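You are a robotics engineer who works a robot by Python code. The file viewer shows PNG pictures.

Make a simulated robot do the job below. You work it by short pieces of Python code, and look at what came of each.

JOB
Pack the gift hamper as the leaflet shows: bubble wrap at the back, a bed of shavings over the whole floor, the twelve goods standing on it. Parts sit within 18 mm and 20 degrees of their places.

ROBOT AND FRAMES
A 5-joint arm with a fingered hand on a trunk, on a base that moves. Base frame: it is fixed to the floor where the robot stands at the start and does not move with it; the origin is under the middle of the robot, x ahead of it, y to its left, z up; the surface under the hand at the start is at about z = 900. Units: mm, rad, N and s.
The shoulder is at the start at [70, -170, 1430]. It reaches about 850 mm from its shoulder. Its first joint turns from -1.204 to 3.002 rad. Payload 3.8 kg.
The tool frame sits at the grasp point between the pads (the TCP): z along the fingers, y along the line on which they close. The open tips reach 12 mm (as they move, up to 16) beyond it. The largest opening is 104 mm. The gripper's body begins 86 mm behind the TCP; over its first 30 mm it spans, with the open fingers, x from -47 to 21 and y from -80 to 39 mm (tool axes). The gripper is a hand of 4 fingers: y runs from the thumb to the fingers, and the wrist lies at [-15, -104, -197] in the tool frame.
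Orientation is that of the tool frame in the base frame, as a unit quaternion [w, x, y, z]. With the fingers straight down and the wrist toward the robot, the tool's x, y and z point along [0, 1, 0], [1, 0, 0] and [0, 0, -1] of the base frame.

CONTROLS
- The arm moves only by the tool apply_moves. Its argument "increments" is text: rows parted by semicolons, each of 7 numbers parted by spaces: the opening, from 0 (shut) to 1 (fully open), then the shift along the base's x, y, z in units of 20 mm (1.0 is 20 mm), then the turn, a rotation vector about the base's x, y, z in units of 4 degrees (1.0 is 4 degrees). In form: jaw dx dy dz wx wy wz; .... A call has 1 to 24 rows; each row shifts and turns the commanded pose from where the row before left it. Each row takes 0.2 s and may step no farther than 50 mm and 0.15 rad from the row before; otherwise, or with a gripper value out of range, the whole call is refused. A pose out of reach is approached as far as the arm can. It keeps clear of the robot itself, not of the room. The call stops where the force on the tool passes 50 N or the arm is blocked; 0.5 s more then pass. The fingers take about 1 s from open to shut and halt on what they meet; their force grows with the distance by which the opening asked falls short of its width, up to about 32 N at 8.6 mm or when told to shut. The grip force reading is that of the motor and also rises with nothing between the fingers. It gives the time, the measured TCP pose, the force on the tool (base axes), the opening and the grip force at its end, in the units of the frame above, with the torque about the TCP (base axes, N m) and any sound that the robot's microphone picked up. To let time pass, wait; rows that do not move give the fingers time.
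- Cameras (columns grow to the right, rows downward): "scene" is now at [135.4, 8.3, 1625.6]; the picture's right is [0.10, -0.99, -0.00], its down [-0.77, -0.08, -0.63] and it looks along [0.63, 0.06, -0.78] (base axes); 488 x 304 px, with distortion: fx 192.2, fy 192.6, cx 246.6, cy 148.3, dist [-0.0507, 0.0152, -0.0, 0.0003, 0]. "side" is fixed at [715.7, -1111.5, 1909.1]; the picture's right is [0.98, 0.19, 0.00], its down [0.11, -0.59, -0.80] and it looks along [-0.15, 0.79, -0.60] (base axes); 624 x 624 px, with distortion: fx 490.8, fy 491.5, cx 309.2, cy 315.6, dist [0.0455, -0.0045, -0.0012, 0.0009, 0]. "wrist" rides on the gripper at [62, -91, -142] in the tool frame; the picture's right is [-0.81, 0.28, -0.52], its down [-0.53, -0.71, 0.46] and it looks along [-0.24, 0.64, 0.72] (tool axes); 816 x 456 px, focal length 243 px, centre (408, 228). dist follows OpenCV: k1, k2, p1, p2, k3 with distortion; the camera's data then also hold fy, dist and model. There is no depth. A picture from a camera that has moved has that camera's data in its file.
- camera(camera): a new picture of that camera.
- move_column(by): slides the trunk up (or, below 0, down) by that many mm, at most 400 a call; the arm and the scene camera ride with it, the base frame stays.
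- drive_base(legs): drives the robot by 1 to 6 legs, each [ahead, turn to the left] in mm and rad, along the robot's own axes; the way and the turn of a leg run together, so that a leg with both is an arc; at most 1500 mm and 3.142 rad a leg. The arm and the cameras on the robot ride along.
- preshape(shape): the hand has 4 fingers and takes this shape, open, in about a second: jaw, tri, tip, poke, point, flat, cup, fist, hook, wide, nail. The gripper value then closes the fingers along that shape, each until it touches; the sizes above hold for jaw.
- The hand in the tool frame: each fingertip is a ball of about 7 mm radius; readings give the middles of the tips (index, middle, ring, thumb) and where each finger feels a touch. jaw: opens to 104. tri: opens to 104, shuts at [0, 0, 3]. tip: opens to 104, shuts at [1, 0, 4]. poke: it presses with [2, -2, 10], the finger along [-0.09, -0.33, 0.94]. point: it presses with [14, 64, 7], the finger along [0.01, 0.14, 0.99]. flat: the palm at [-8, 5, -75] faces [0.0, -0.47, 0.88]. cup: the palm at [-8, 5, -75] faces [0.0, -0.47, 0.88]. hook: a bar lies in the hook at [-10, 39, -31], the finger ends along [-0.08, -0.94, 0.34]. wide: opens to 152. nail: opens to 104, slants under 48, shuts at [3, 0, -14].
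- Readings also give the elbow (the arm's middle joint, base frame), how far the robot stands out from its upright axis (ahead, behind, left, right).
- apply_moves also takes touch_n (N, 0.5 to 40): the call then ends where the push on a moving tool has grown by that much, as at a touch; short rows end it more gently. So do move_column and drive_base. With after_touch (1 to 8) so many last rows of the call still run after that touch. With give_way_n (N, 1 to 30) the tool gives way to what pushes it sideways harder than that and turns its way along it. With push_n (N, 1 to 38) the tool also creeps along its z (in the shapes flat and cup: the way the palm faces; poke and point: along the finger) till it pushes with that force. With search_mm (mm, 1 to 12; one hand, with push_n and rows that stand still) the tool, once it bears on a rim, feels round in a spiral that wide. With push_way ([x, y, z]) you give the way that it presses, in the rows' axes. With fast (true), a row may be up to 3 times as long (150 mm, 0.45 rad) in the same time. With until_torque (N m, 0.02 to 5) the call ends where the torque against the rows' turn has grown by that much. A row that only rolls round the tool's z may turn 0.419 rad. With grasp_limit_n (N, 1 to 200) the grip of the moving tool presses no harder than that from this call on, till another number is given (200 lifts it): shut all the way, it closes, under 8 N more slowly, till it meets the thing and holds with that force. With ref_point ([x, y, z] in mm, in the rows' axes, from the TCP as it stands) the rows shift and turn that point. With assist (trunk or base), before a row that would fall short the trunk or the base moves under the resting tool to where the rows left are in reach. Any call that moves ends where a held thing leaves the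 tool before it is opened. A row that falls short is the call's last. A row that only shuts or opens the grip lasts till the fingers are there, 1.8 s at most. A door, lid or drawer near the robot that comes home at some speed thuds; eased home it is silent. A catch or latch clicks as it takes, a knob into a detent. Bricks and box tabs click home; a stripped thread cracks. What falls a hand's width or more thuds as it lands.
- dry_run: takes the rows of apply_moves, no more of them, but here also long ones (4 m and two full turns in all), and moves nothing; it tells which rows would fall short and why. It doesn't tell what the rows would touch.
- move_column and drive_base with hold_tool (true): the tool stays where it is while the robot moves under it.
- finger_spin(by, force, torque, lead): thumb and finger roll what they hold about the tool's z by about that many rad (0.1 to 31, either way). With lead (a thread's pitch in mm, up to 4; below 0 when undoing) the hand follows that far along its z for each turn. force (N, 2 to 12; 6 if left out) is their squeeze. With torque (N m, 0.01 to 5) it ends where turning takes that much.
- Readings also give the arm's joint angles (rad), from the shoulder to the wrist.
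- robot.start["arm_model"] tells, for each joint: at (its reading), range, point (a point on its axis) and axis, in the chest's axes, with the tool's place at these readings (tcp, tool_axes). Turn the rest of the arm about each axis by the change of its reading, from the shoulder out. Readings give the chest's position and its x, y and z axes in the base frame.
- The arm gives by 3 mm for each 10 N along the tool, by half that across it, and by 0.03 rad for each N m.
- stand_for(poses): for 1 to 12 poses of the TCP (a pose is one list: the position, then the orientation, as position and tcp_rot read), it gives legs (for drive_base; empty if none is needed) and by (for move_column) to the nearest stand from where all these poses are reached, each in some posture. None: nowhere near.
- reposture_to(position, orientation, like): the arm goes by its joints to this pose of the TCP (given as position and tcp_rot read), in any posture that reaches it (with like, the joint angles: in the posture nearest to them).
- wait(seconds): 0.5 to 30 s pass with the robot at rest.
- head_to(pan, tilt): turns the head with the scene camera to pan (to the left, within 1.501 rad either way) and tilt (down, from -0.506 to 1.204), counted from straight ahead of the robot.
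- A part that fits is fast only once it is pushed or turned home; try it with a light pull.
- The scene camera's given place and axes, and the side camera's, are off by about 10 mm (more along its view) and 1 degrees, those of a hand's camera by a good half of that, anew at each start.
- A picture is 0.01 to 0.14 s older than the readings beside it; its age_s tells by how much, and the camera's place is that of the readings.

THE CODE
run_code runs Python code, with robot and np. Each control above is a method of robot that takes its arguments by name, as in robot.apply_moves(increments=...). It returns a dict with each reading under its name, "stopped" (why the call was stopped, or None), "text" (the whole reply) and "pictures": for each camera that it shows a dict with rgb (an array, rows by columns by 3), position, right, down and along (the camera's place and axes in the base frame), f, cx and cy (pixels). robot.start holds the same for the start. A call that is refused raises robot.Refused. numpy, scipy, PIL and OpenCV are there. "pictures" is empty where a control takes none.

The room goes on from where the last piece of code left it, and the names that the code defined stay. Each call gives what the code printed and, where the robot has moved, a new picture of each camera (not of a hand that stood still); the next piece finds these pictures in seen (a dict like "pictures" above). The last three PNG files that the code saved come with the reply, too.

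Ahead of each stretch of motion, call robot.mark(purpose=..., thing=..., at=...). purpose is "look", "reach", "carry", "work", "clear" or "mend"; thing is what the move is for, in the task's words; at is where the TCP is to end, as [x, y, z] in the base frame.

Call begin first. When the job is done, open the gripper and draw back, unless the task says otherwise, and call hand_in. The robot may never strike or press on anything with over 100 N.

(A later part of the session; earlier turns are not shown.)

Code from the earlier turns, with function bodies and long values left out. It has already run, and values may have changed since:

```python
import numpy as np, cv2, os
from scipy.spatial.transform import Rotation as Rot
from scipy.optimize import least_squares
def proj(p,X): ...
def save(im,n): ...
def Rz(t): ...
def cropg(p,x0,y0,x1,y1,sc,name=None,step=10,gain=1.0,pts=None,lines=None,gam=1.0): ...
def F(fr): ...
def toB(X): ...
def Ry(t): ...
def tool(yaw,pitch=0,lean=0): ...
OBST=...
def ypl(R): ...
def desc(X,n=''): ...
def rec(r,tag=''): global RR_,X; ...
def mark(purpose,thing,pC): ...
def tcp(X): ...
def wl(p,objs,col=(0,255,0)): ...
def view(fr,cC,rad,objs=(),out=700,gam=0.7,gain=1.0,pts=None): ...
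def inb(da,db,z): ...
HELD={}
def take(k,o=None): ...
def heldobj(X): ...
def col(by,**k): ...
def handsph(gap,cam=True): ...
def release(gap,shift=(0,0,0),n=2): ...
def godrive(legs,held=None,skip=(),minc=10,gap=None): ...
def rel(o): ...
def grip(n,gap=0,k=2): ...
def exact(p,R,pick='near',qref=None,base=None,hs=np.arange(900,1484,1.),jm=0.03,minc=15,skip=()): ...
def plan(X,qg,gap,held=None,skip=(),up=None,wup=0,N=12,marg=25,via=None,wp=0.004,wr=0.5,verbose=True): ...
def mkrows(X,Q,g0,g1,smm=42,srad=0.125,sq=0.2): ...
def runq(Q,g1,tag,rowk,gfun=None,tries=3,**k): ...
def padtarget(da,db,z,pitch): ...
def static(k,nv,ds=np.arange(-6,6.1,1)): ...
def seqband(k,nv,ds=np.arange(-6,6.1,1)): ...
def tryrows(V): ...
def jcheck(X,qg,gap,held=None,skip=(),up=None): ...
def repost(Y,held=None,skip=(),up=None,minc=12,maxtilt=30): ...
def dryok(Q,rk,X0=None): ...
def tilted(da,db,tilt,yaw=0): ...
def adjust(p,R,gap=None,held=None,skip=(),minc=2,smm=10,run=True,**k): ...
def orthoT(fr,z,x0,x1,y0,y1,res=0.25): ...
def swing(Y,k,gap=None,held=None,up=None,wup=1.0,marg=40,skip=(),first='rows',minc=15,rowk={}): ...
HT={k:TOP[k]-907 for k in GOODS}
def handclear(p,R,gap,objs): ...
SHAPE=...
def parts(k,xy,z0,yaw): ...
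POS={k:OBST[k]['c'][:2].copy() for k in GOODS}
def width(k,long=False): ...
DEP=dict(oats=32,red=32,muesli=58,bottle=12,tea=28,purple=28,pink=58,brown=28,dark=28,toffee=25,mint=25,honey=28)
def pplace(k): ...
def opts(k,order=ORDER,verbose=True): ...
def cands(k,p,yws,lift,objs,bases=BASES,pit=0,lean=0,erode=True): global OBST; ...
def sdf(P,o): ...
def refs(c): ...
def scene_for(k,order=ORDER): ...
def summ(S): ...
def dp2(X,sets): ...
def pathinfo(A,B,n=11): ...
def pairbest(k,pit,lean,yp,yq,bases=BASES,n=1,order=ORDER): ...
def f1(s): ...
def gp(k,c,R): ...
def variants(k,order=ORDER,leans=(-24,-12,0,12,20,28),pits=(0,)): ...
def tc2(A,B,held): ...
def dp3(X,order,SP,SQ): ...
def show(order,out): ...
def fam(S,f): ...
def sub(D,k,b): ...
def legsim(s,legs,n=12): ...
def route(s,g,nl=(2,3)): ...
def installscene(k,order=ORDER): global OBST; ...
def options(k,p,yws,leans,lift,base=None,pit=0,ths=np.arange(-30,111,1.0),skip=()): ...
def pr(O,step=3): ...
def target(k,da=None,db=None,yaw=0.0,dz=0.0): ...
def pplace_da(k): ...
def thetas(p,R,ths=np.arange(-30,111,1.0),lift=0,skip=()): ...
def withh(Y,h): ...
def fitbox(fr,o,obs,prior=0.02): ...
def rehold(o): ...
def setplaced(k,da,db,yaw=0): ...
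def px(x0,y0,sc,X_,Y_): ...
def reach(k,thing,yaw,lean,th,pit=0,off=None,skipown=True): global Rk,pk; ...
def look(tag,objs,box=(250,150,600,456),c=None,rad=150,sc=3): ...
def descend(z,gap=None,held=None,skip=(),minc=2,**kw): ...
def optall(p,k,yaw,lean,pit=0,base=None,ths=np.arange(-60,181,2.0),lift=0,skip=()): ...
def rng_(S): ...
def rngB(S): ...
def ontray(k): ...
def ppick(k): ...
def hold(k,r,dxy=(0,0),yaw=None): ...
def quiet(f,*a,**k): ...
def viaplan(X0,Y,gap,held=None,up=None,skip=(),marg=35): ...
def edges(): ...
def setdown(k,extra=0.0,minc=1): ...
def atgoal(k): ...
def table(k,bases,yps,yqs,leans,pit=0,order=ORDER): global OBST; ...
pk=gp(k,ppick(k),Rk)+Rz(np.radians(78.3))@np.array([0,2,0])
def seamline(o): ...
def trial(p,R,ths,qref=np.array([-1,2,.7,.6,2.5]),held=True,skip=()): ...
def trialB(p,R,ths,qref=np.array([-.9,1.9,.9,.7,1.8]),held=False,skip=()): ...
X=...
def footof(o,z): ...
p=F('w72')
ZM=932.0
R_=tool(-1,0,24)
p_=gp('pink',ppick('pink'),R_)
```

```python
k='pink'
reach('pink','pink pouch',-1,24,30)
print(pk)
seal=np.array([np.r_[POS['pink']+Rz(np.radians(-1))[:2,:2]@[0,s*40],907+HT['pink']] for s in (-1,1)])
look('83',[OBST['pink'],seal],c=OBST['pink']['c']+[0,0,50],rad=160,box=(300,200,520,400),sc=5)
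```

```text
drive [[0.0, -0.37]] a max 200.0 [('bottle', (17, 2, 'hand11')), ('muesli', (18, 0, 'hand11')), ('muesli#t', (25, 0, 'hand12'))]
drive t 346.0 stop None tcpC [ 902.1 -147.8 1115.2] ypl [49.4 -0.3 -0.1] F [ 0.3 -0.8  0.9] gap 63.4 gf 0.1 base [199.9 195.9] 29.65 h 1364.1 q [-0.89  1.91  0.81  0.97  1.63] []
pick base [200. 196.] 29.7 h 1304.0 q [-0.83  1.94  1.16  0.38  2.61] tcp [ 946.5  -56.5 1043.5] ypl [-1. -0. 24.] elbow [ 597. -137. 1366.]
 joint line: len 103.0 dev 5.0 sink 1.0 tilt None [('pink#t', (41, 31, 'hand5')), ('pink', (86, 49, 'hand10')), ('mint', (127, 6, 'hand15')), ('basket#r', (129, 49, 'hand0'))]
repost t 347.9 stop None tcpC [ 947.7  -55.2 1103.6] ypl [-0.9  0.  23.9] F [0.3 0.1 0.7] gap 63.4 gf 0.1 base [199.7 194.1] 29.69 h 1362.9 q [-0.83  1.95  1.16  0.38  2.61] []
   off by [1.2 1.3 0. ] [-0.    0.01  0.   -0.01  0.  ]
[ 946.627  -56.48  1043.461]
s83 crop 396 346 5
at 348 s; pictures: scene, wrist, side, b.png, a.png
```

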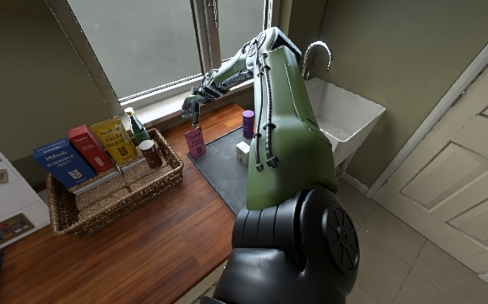

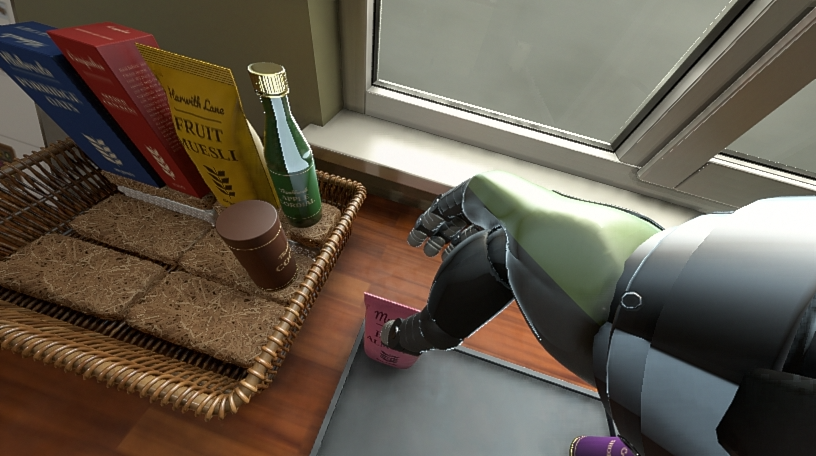

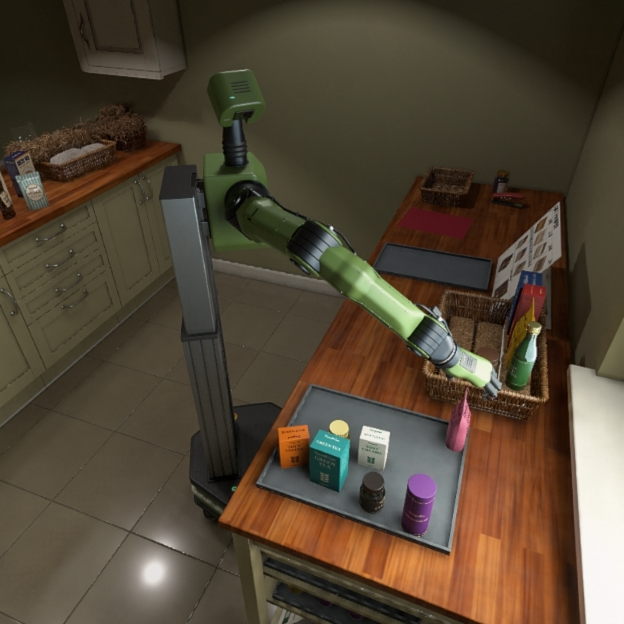

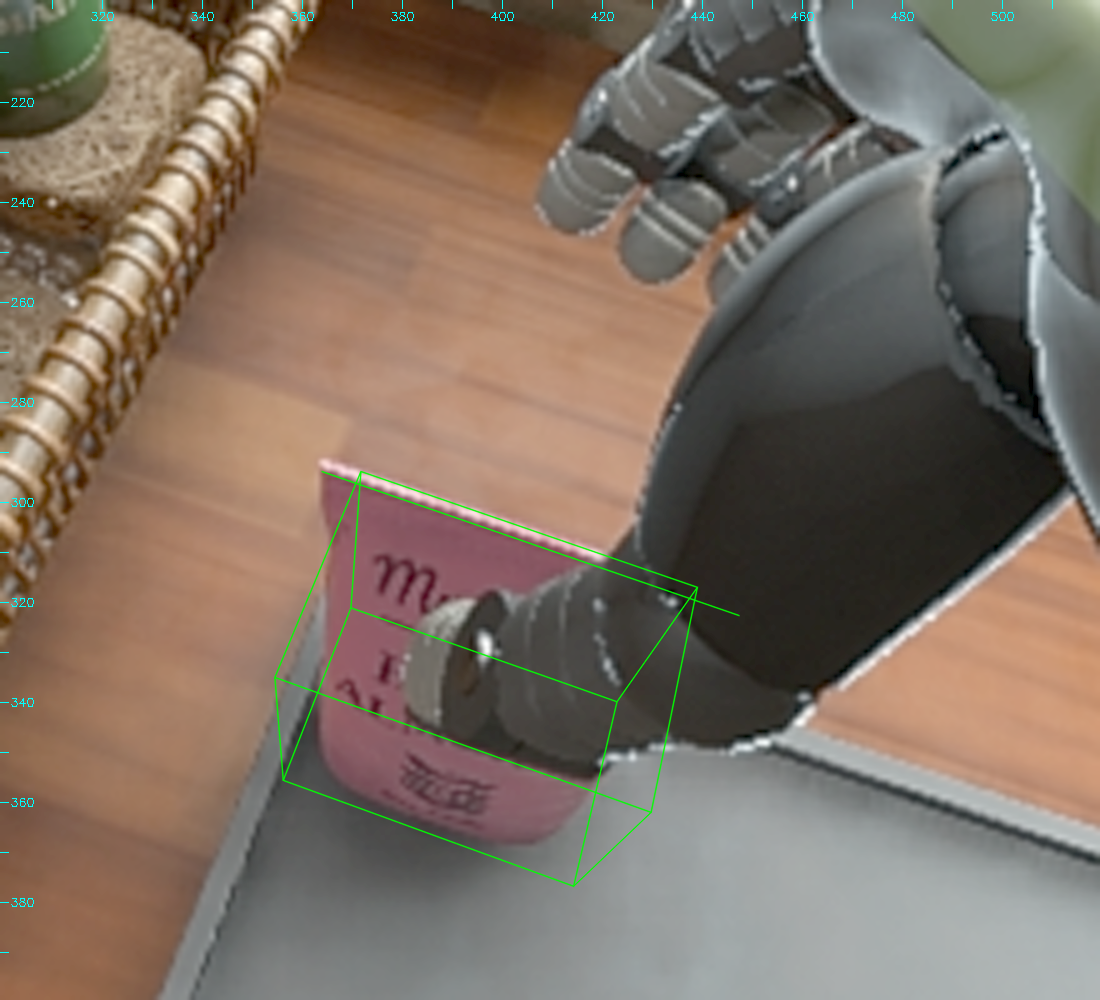

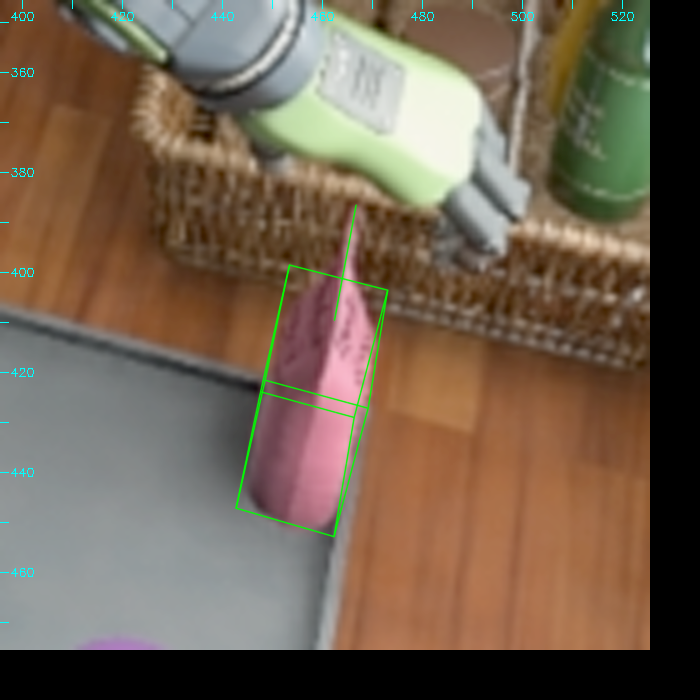

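```python
descend(pk[2]-1.5,skip=('pink','pink#t'))
if np.linalg.norm(RR_['force'])<4:
    r=grip(12,k=3)
    print([l for l in r['text'].split('\n') if 'fingertips' in l])
look('84',[OBST['pink'],seal],c=OBST['pink']['c']+[0,0,50],rad=160,box=(300,200,520,400),sc=5)
```

```text
down [('basket#r', (94, 13, 'hand0')), ('basket#R', (103, 13, 'hand0')), ('basket#n', (114, 13, 'hand15')), ('counter', (124, 13, 'hand10'))]
col t 349.2 stop None tcpC [ 948.1  -56.2 1042.1] ypl [-0.9  0.  23.9] F [-0.5  0.4  0.8] gap 63.4 gf 0.1 base [200.6 193.9] 29.69 h 1301.7 q [-0.83  1.95  1.16  0.38  2.61] []
grip t 352.0 stop None tcpC [ 948.   -56.1 1041.8] ypl [-0.9  0.2 23.9] F [ 0.5 -0.5  0.7] gap 3.2 gf 11.9 base [200.3 193.9] 29.69 h 1301.7 q [-0.83  1.95  1.16  0.38  2.61] ['mean force: [0.1, -0.17, 0.21]', 'touch: [[5.9, 1.3, 5.7], [-10.5, 0.1, 5.6], [-27.2, -2.7, 2.0], [-0.6, -10.0, 4.7]]', "joints allow a turn about the tool's z of: [0.0, 0.0]"]
['fingertips: [[5.5, 4.9, 4.2], [-10.3, 5.5, 4.2], [-27.8, 2.9, 0.2], [1.5, -14.4, 3.0]]']
s84 crop 396 346 5
at 352 s; pictures: scene, wrist, side, b.png, a.png
```

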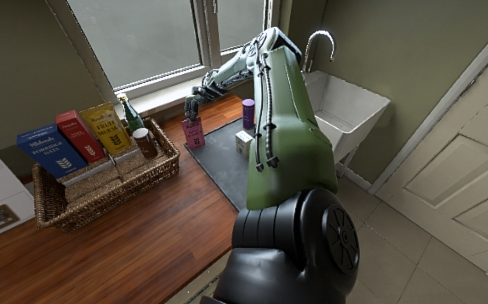

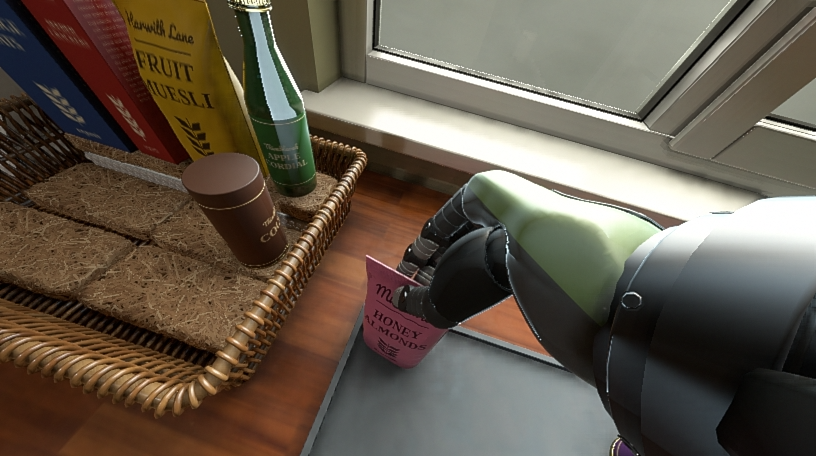

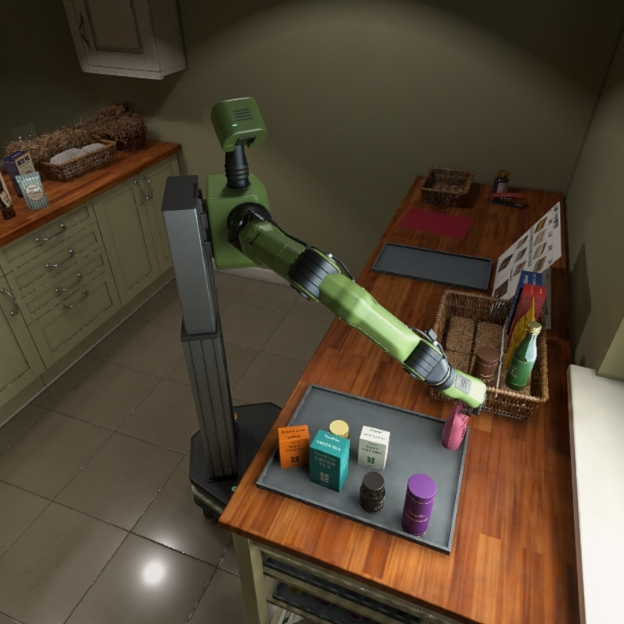

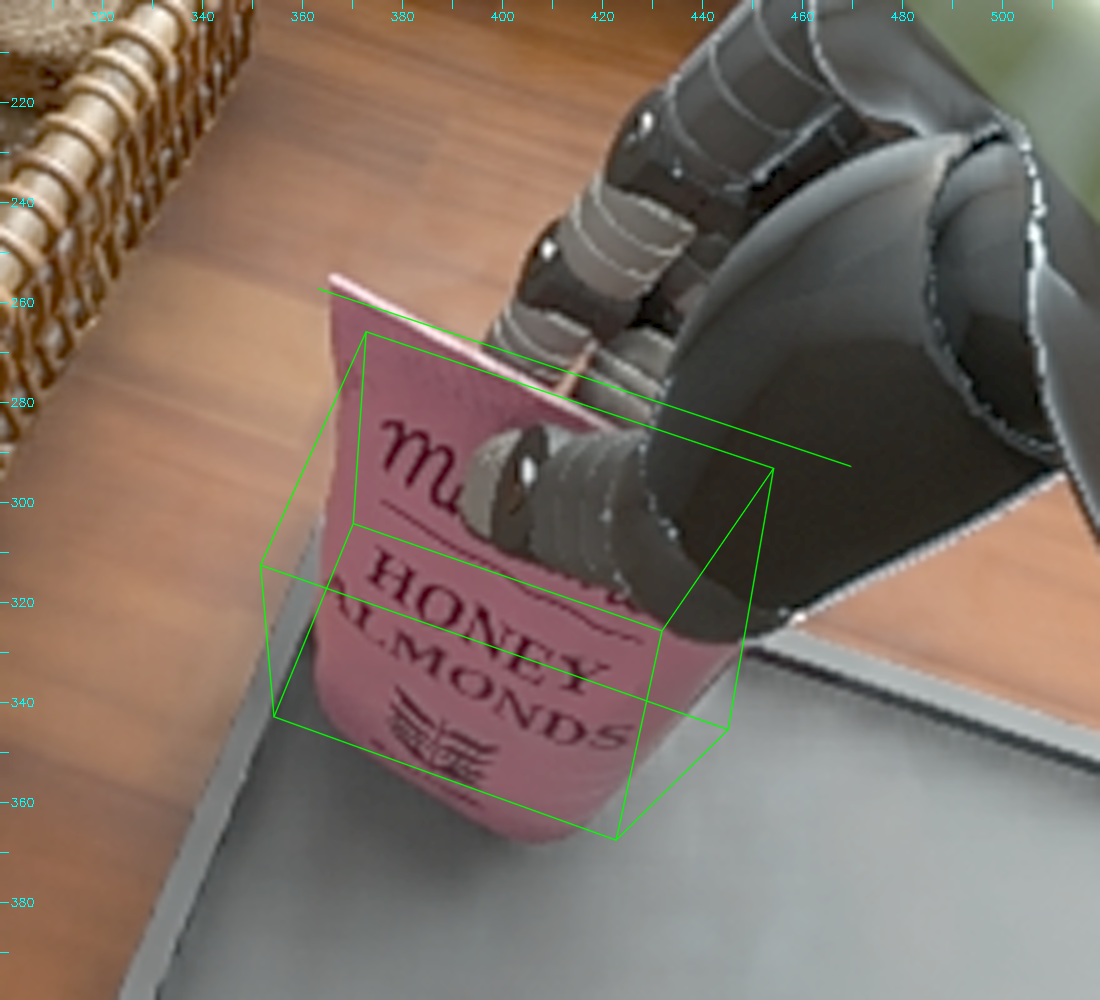

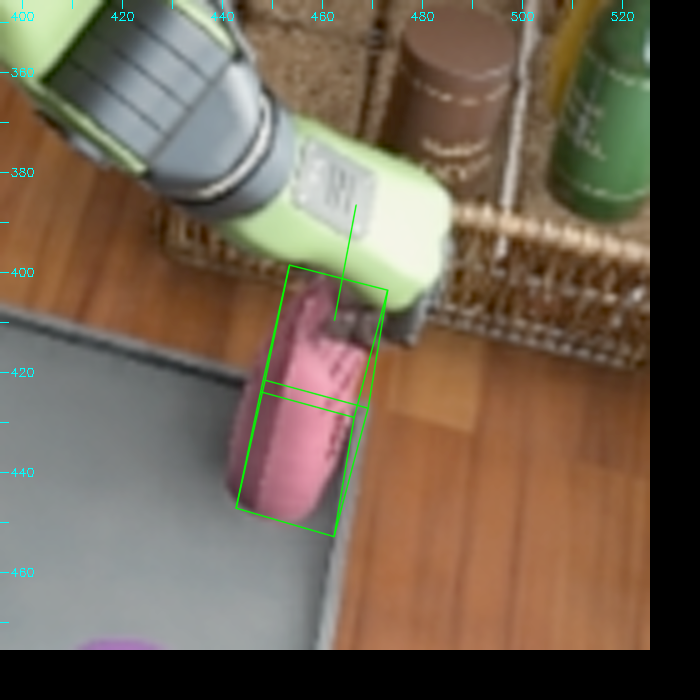

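```python
def back(fr,uv,z):
    p=F(fr)
    def res(x): return (proj(p,toB(np.r_[x,z]))[0]-np.array(uv))
    return np.r_[least_squares(res,tcp(X)[:2]).x,z]
for fr,a_,b_ in (('w83',(363.7,292.0),(420,310.7)),('w84',(365.5,254.5),(422,285))):
    A=back(fr,a_,1050.5);B=back(fr,b_,1050.5);d=A-B;print(fr,A.round(1),B.round(1),np.degrees(np.arctan2(d[1],d[0]))-90, (A-d/np.linalg.norm(d)*40).round(1))
for yw in (4,8,12,16):
    R2=tool(0.7+yw,0,24);p2=gp('pink',inb(-2,-49,ZM+HT['pink']-11),R2);S=thetas(p2,R2)
    if len(S): print(yw,'place',np.degrees(S[[0,-1],2]).round(),S[[0,len(S)//2,-1],3:].round(2).tolist(),handclear(p2,R2,20,OBST))
```

```text
w83 [ 948.9  -17.2 1050.5] [ 948.6  -71.7 1050.5] -0.34397819044110634 [ 948.7  -57.2 1050.5]
w84 [ 950.1  -18.7 1050.5] [ 940.4  -64.2 1050.5] -12.045667976054418 [ 941.7  -57.8 1050.5]
4 place [43. 66.] [[1324.77, -0.91, 2.18, 1.33, 0.09, 2.95], [1398.16, -0.92, 1.86, 1.29, 0.03, 2.77], [1479.52, -0.86, 1.47, 1.1, 0.08, 2.54]] (5.3, 'muesli', 7)
8 place [39. 67.] [[1263.45, -0.84, 2.29, 1.29, 0.25, 2.96], [1382.49, -0.89, 1.88, 1.27, 0.12, 2.72], [1480.72, -0.84, 1.44, 1.04, 0.18, 2.46]] (4.1, 'muesli', 7)
12 place [37. 68.] [[1202.03, -0.77, 2.36, 1.22, 0.43, 2.95], [1364.79, -0.87, 1.9, 1.24, 0.21, 2.67], [1480.02, -0.82, 1.41, 0.98, 0.28, 2.4]] (3.1, 'muesli', 7)
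16 place [37. 70.] [[1154.68, -0.72, 2.38, 1.12, 0.59, 2.92], [1361.93, -0.85, 1.87, 1.19, 0.29, 2.6], [1482.47, -0.81, 1.37, 0.88, 0.39, 2.33]] (2.3, 'muesli', 7)
at 352 s; pictures: none, as the robot has not moved
```

```python
for j in ('pink','pink#t'): OBST.pop(j,None)
take('pink',dict(k='b',c=np.r_[941.9,-57.8,907+HT['pink']/2],h=np.array([*SHAPE['pink'],HT['pink']/2]),R=Rz(np.radians(-12))));edges()
pp,Rp=target('pink',da=-3,db=-49,yaw=-2);print(pp,ypl(Rp))
mark('carry','pink pouch',pp)
r=col(172)
def pouchwire(o,ha=None):
    h=o['h'];ha=h[0] if ha is None else ha;t=np.linspace(0,2*np.pi,41);sq=lambda v,e:np.sign(v)*np.abs(v)**e
    W=[np.c_[ha*sq(np.cos(t),.6),(h[1]-2)*sq(np.sin(t),.6),np.full(41,z)] for z in (-h[2],-h[2]+0.55*2*h[2])]+[np.array([[0,-h[1],h[2]],[0,h[1],h[2]]])]
    return [w@o['R'].T+o['c'] for w in W]
o=heldobj(X)
look('85',pouchwire(o),c=o['c'],rad=160,box=(300,200,520,400),sc=5)
```

```text
held pink [-27.1  -6.2  56.9] 30
[ 989.059  218.233 1066.8  ] [ 9.766  0.154 23.829]
col t 354.5 stop None tcpC [ 947.3  -55.4 1212.4] ypl [-0.9  0.2 23.9] F [ 0.1  0.8 -1.1] gap 3.0 gf 12.4 base [200.2 194.4] 29.69 h 1473.5 q [-0.83  1.95  1.17  0.37  2.61] ['touch: [[6.0, 1.5, 6.6], [-10.9, 0.2, 5.9], [-26.7, -2.0, 0.7], [-1.5, -8.7, 3.8]]']
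s85 crop 399 295 5
at 355 s; pictures: scene, wrist, side, b.png, a.png
```

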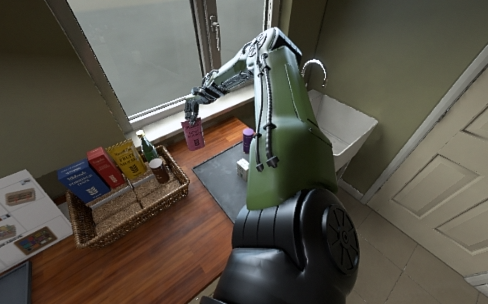

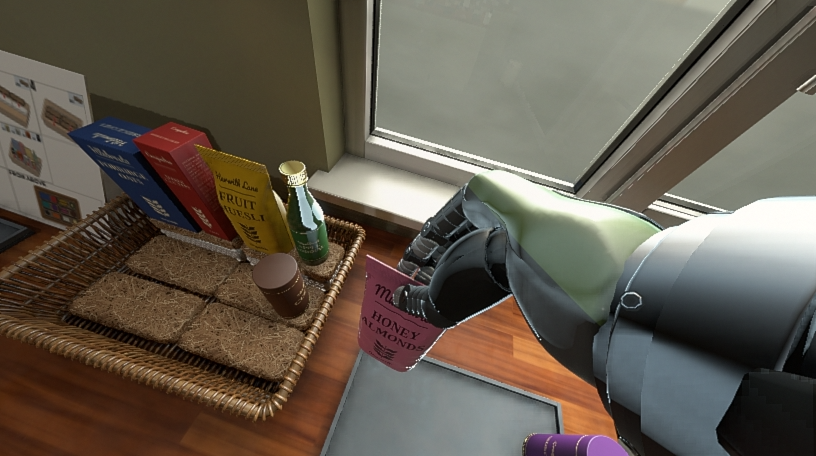

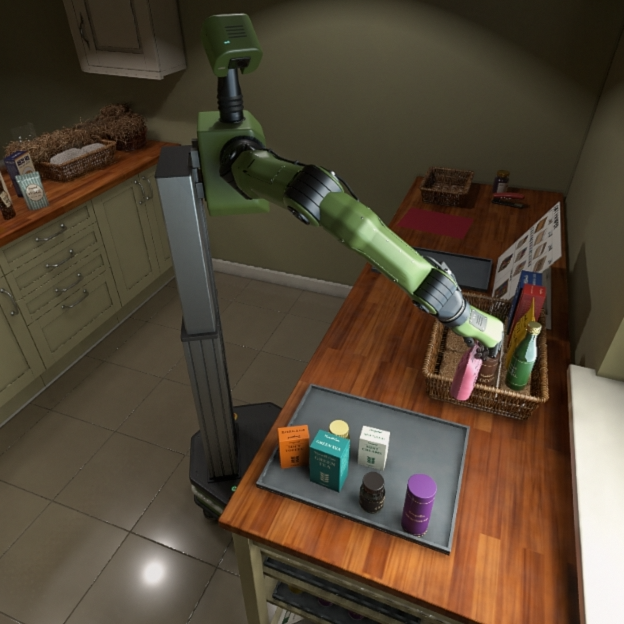

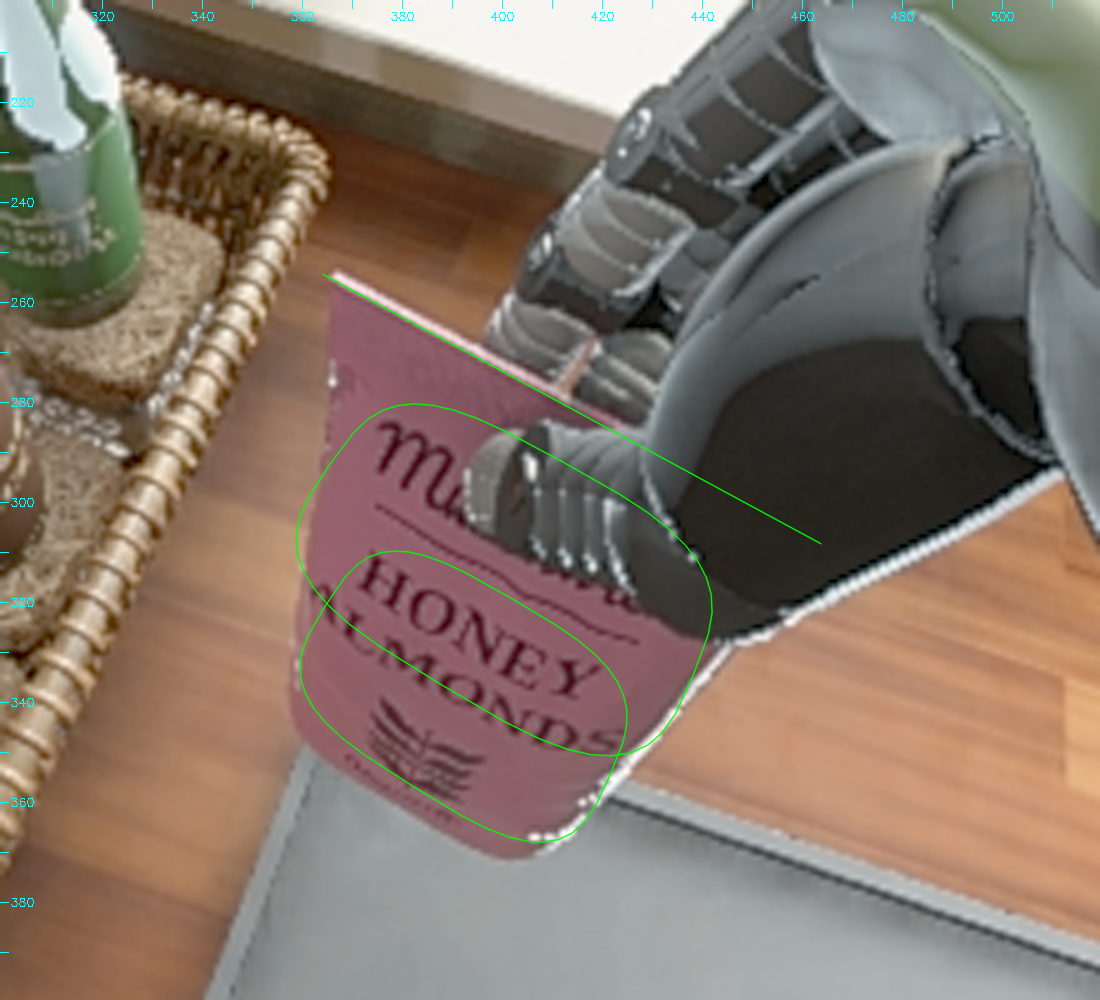

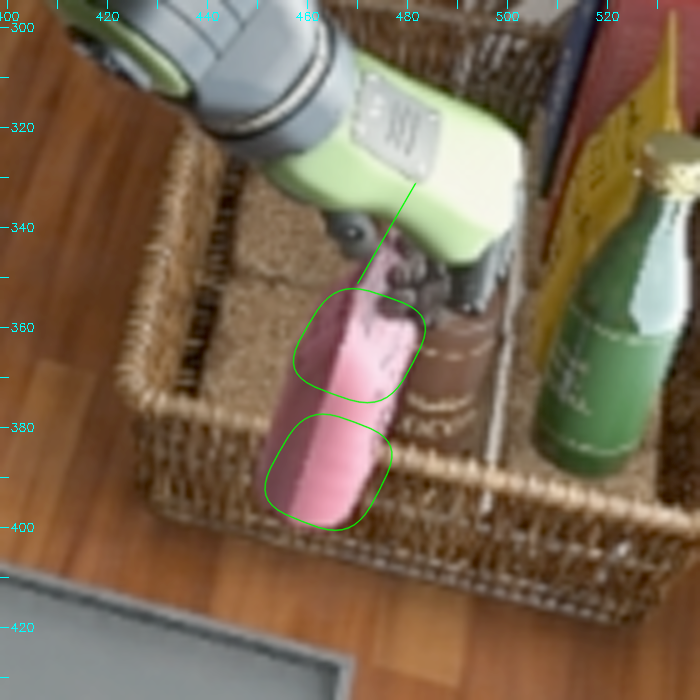

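```python
o=heldobj(X);g0=tcp(X)+[-5,0,-4]
def rotabout(o,g0,w):
    R=Rot.from_rotvec(np.radians(w)).as_matrix();n=dict(o);n['c']=g0+R@(o['c']-g0);n['R']=R@o['R'];return n
bot=lambda o:o['c']+o['R']@[0,0,-o['h'][2]]
pw=F('w85');u0=proj(pw,toB(bot(o)))[0]
so=least_squares(lambda x:proj(pw,toB(bot(rotabout(o,g0,[x[0],x[1],0]))))[0]-(u0+[-4.0,3.3]),[0,0]);print(so.x)
n=rotabout(o,g0,[*so.x,0]);print(bot(n)-bot(o))
save(cropg(pw,300,200,520,400,5,gam=0.6,lines=wl(pw,pouchwire(n))),'b.png');save(view('s85',n['c'],160,pouchwire(n)),'a.png')
rehold(n);edges()
for yw in (-2,-4):
    pp,Rp=target('pink',da=-5,db=-49,yaw=yw);print(pp,ypl(Rp),handclear(pp,Rp,20,OBST))
    trial(pp,Rp,(44,46,48,50,52),qref=np.array([-.9,2,1.3,.1,2.8]))
```

```text
[1.457 2.117]
[-4.831  3.324  0.132]
s85 crop 398 295 5
held pink [-25.7  -8.5  57.5] 30
[ 986.891  218.284 1066.981] [ 9.798  2.296 22.41 ] (2.3, 'muesli', 7)
44 [1313.69   -0.87    2.13    1.32    0.13    2.82] [ 986.  137. 1212.] [ 987.  218. 1227.] drive [('brown', (26, 12, 'held'))]
 joint line: len 83.0 dev 3.0 sink 0.0 tilt 2.6 [('brown', (26, 0, 'held')), ('muesli', (38, 49, 'held')), ('bottle', (38, 21, 'held')), ('red', (41, 49, 'held'))]
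46 [1331.57   -0.87    2.07    1.32    0.11    2.78] [ 987.  164. 1212.] [ 987.  218. 1209.] drive [('brown', (26, 11, 'held'))]
 joint line: len 54.0 dev 2.0 sink 0.0 tilt 2.6 [('brown', (25, 26, 'held')), ('muesli', (38, 49, 'held')), ('bottle', (38, 6, 'held')), ('red', (41, 49, 'held'))]
48 [1348.25   -0.88    2.      1.31    0.09    2.74] [ 988.  192. 1212.] [ 987.  218. 1192.] drive [('brown', (26, 10, 'held'))]
 joint line: len 33.0 dev 1.0 sink 0.0 tilt 2.6 [('brown', (18, 30, 'held')), ('muesli', (38, 49, 'held')), ('red', (41, 49, 'held')), ('bottle', (42, 0, 'held'))]
50 [1364.01   -0.88    1.94    1.3     0.08    2.7 ] [ 988.  219. 1212.] [ 987.  218. 1176.] drive [('brown', (26, 9, 'held'))]
 joint line: len 36.0 dev 1.0 sink 0.0 tilt 2.6 [('brown', (20, 49, 'held')), ('muesli', (38, 9, 'held')), ('muesli#t', (38, 49, 'hand11')), ('red', (41, 47, 'held'))]
52 [1379.08   -0.88    1.88    1.28    0.08    2.67] [ 986.  247. 1212.] [ 987.  218. 1161.] drive [('brown', (26, 8, 'held'))]
 joint line: len 59.0 dev 2.0 sink 0.0 tilt 2.6 [('brown', (20, 49, 'held')), ('muesli#t', (31, 49, 'hand12')), ('muesli', (37, 7, 'held')), ('red', (39, 37, 'held'))]
[ 986.988  218.089 1066.981] [ 7.798  2.296 22.41 ] (2.8, 'muesli', 7)
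44 [1321.77   -0.88    2.14    1.33    0.09    2.85] [ 986.  137. 1212.] [ 987.  218. 1219.] drive [('brown', (26, 12, 'held'))]
 joint line: len 82.0 dev 3.0 sink 0.0 tilt 2.6 [('brown', (26, 0, 'held')), ('muesli', (37, 48, 'held')), ('bottle', (39, 20, 'held')), ('red', (40, 49, 'held'))]
46 [1338.51   -0.89    2.07    1.33    0.07    2.81] [ 987.  164. 1212.] [ 987.  218. 1202.] drive [('brown', (26, 11, 'held'))]
 joint line: len 55.0 dev 2.0 sink 0.0 tilt 2.6 [('brown', (21, 33, 'held')), ('muesli', (37, 49, 'held')), ('bottle', (38, 5, 'held')), ('red', (40, 49, 'held'))]
48 [1354.23   -0.89    2.01    1.32    0.05    2.78] [ 988.  192. 1212.] [ 987.  218. 1186.] drive [('brown', (26, 10, 'held'))]
 joint line: len 37.0 dev 1.0 sink 0.0 tilt 2.6 [('brown', (15, 30, 'held')), ('muesli', (37, 49, 'held')), ('red', (40, 49, 'held')), ('muesli#t', (42, 49, 'hand11'))]
50 [1369.18   -0.9     1.95    1.31    0.04    2.74] [ 988.  219. 1212.] [ 987.  218. 1171.] drive [('brown', (26, 9, 'held'))]
 joint line: len 41.0 dev 2.0 sink 0.0 tilt 2.6 [('brown', (20, 49, 'held')), ('muesli', (37, 49, 'held')), ('muesli#t', (37, 46, 'hand11')), ('red', (40, 46, 'held'))]
52 [1383.56   -0.89    1.88    1.3     0.04    2.7 ] [ 986.  247. 1212.] [ 987.  218. 1157.] drive [('brown', (26, 8, 'held'))]
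 joint line: len 63.0 dev 2.0 sink 0.0 tilt 2.6 [('brown', (20, 49, 'held')), ('muesli#t', (29, 49, 'hand12')), ('muesli', (37, 49, 'held')), ('red', (38, 35, 'held'))]
at 355 s; pictures: b.png, a.png
```

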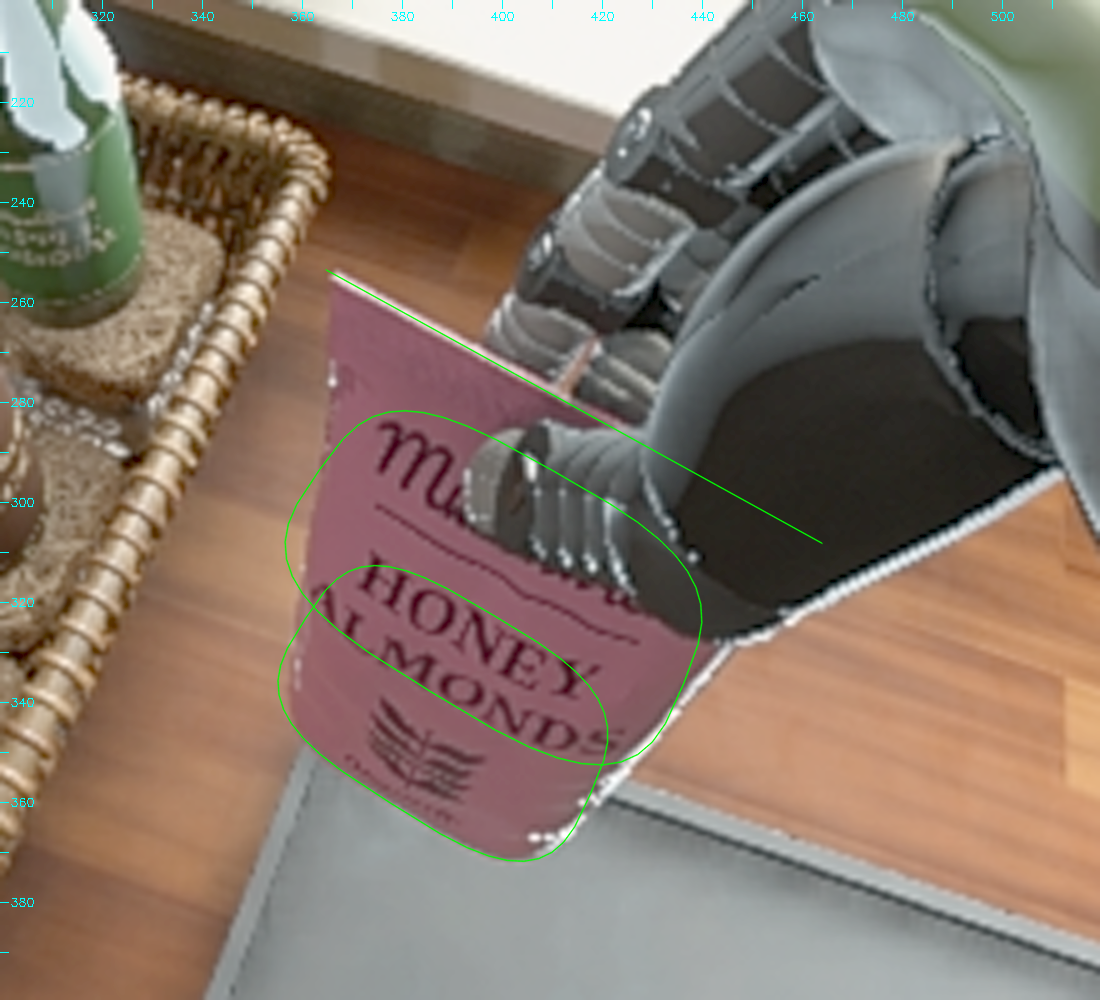

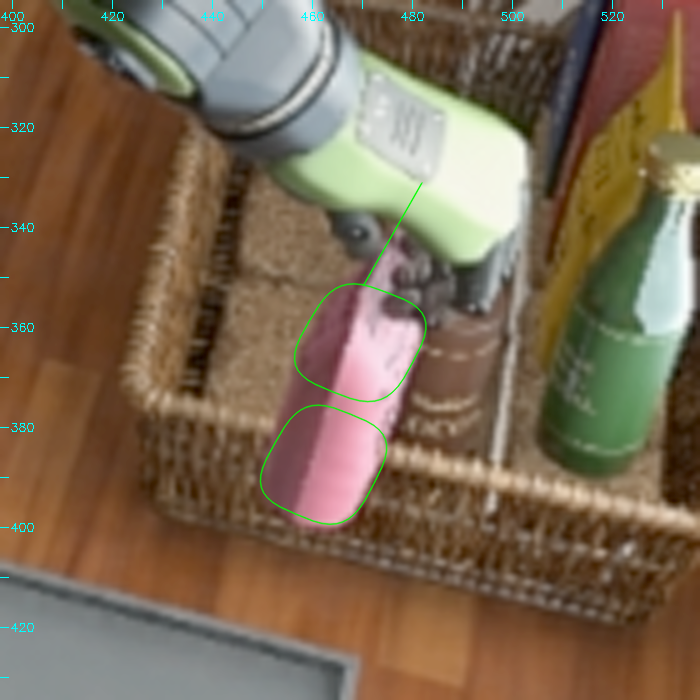

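```python
pp,Rp=target('pink',da=-6,db=-49,yaw=-3)
godrive([[0,np.radians(49.7)-X[2]]],held=HELD['S'])
Y=exact(pp,Rp,qref=np.array([-.88,1.94,1.3,.08,2.7]),minc=1);desc(Y,'over')
repost(Y,held=HELD['S'],up=HELD['up'],minc=12)
o=heldobj(X);print(rel(o))
fo=dict(o);fo['c']=np.r_[o['c'][:2],ZM+HT['pink']/2]
look('86',pouchwire(o)+pouchwire(fo)[:1]+[OBST['brown'],OBST['muesli']],c=o['c']-[0,0,40],rad=200,box=(260,190,520,420),sc=4)
```

```text
drive [[0.0, 0.35]] a max 200.0 [('brown', (26, 9, 'held')), ('muesli', (38, 12, 'held')), ('bottle', (38, 10, 'held'))]
drive t 356.3 stop None tcpC [ 988.6  209.8 1214. ] ypl [18.7  0.1 23.9] F [ 0.4 -0.9 -1.8] gap 3.0 gf 12.0 base [201.  193.3] 49.35 h 1474.2 q [-0.83  1.95  1.17  0.37  2.61] ['touch: [[5.8, 1.0, 5.1], [-10.3, 1.0, 5.9], [-26.7, -2.7, 1.4], [-0.7, -8.8, 4.3]]']
over base [201. 193.] 49.3 h 1363.0 q [-0.89  1.96  1.32  0.06  2.73] tcp [ 985.9  218.1 1067. ] ypl [ 8.8  2.3 22.4] elbow [ 691.   22. 1422.]
 joint line: len 37.0 dev 1.0 sink 0.0 tilt 2.6 [('brown', (19, 33, 'held')), ('muesli', (37, 9, 'held')), ('muesli#t', (40, 49, 'hand11')), ('red', (42, 49, 'held'))]
repost t 357.4 stop None tcpC [ 985.3  217.2 1178.3] ypl [ 8.8  2.1 22.5] F [ 1.5 -0.2 -1.3] gap 3.0 gf 12.2 base [200.  193.1] 49.34 h 1474.1 q [-0.89  1.96  1.32  0.06  2.73] ['touch: [[6.1, 0.5, 4.8], [-11.2, -0.3, 6.3], [-26.8, -0.9, 2.2], [-1.1, -8.9, 3.6]]']
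   off by [-0.5 -0.9  0.1] [-0. -0. -0.  0.  0.]
(array([  -6.7,  -49.9, 1115.1]), array([ 0.1,  0.1, -3.1]))
s86 crop 417 253 4
at 357 s; pictures: scene, wrist, side, b.png, a.png
```

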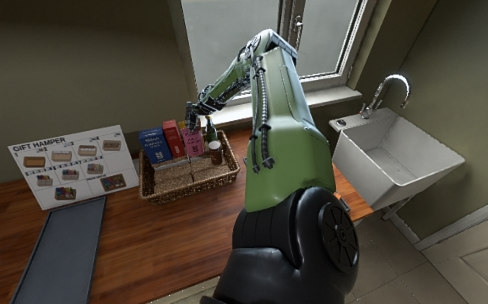

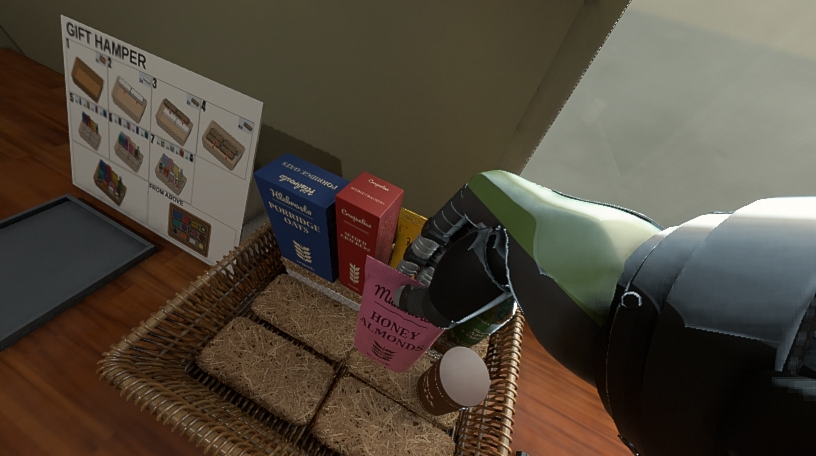

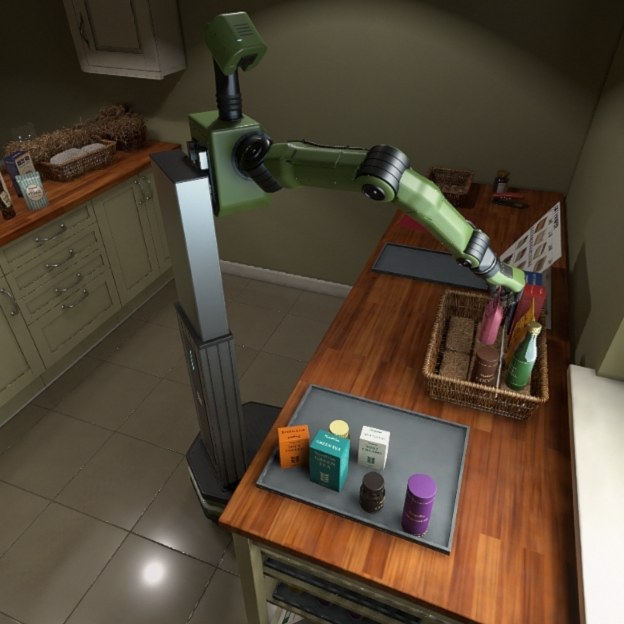

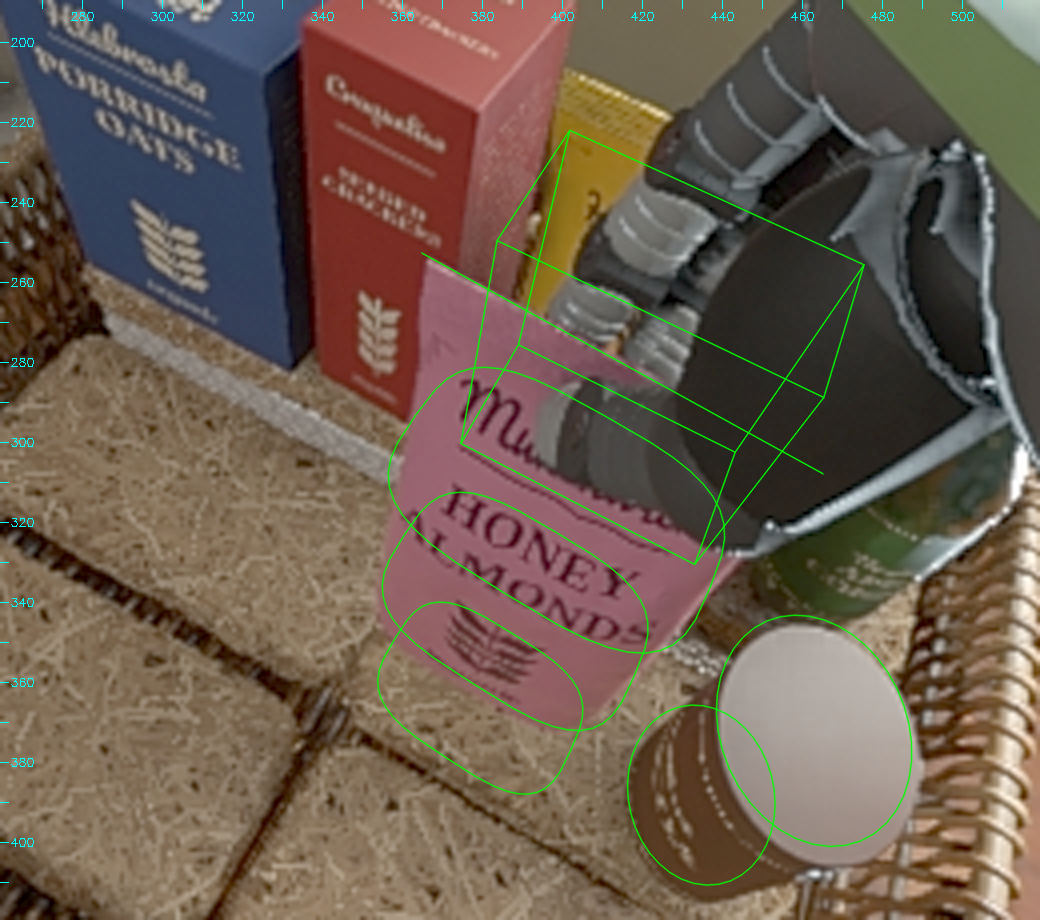

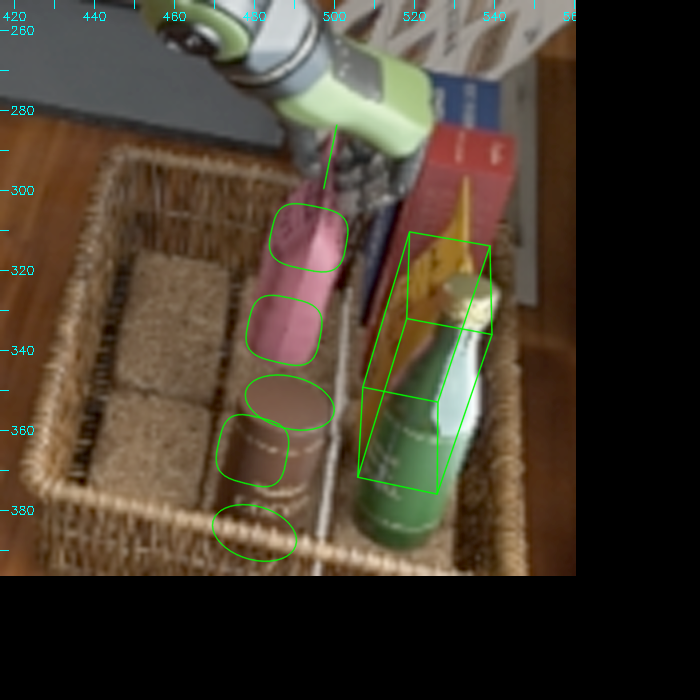

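```python
r=setdown('pink',extra=-1.0,minc=5)
o=heldobj(X)
look('87',pouchwire(o)+[OBST['brown'],OBST['muesli']],c=o['c'],rad=160,box=(260,190,520,420),sc=4)
```

```text
down [('muesli', (10, 12, 'hand7')), ('brown', (19, 11, 'held')), ('muesli#t', (21, 6, 'hand7')), ('bw1', (24, 12, 'held'))]
col t 359.2 stop None tcpC [ 985.1  220.1 1068.7] ypl [ 8.8  2.3 22.3] F [-0.4  2.   5.4] gap 3.3 gf 12.4 base [198.8 195.8] 49.35 h 1364.1 q [-0.89  1.97  1.31  0.06  2.74] ['touch: [[6.2, 1.2, 5.4], [-9.0, -0.2, 5.7], [-26.7, -1.8, 2.4], [-0.8, -9.3, 4.4]]']
bottom 933.7 (array([  -6.9,  -47.1, 1005.5]), array([-0. ,  0.1, -3.1])) Fz 5.4
s87 crop 428 288 6
at 359 s; pictures: scene, wrist, side, b.png, a.png
```

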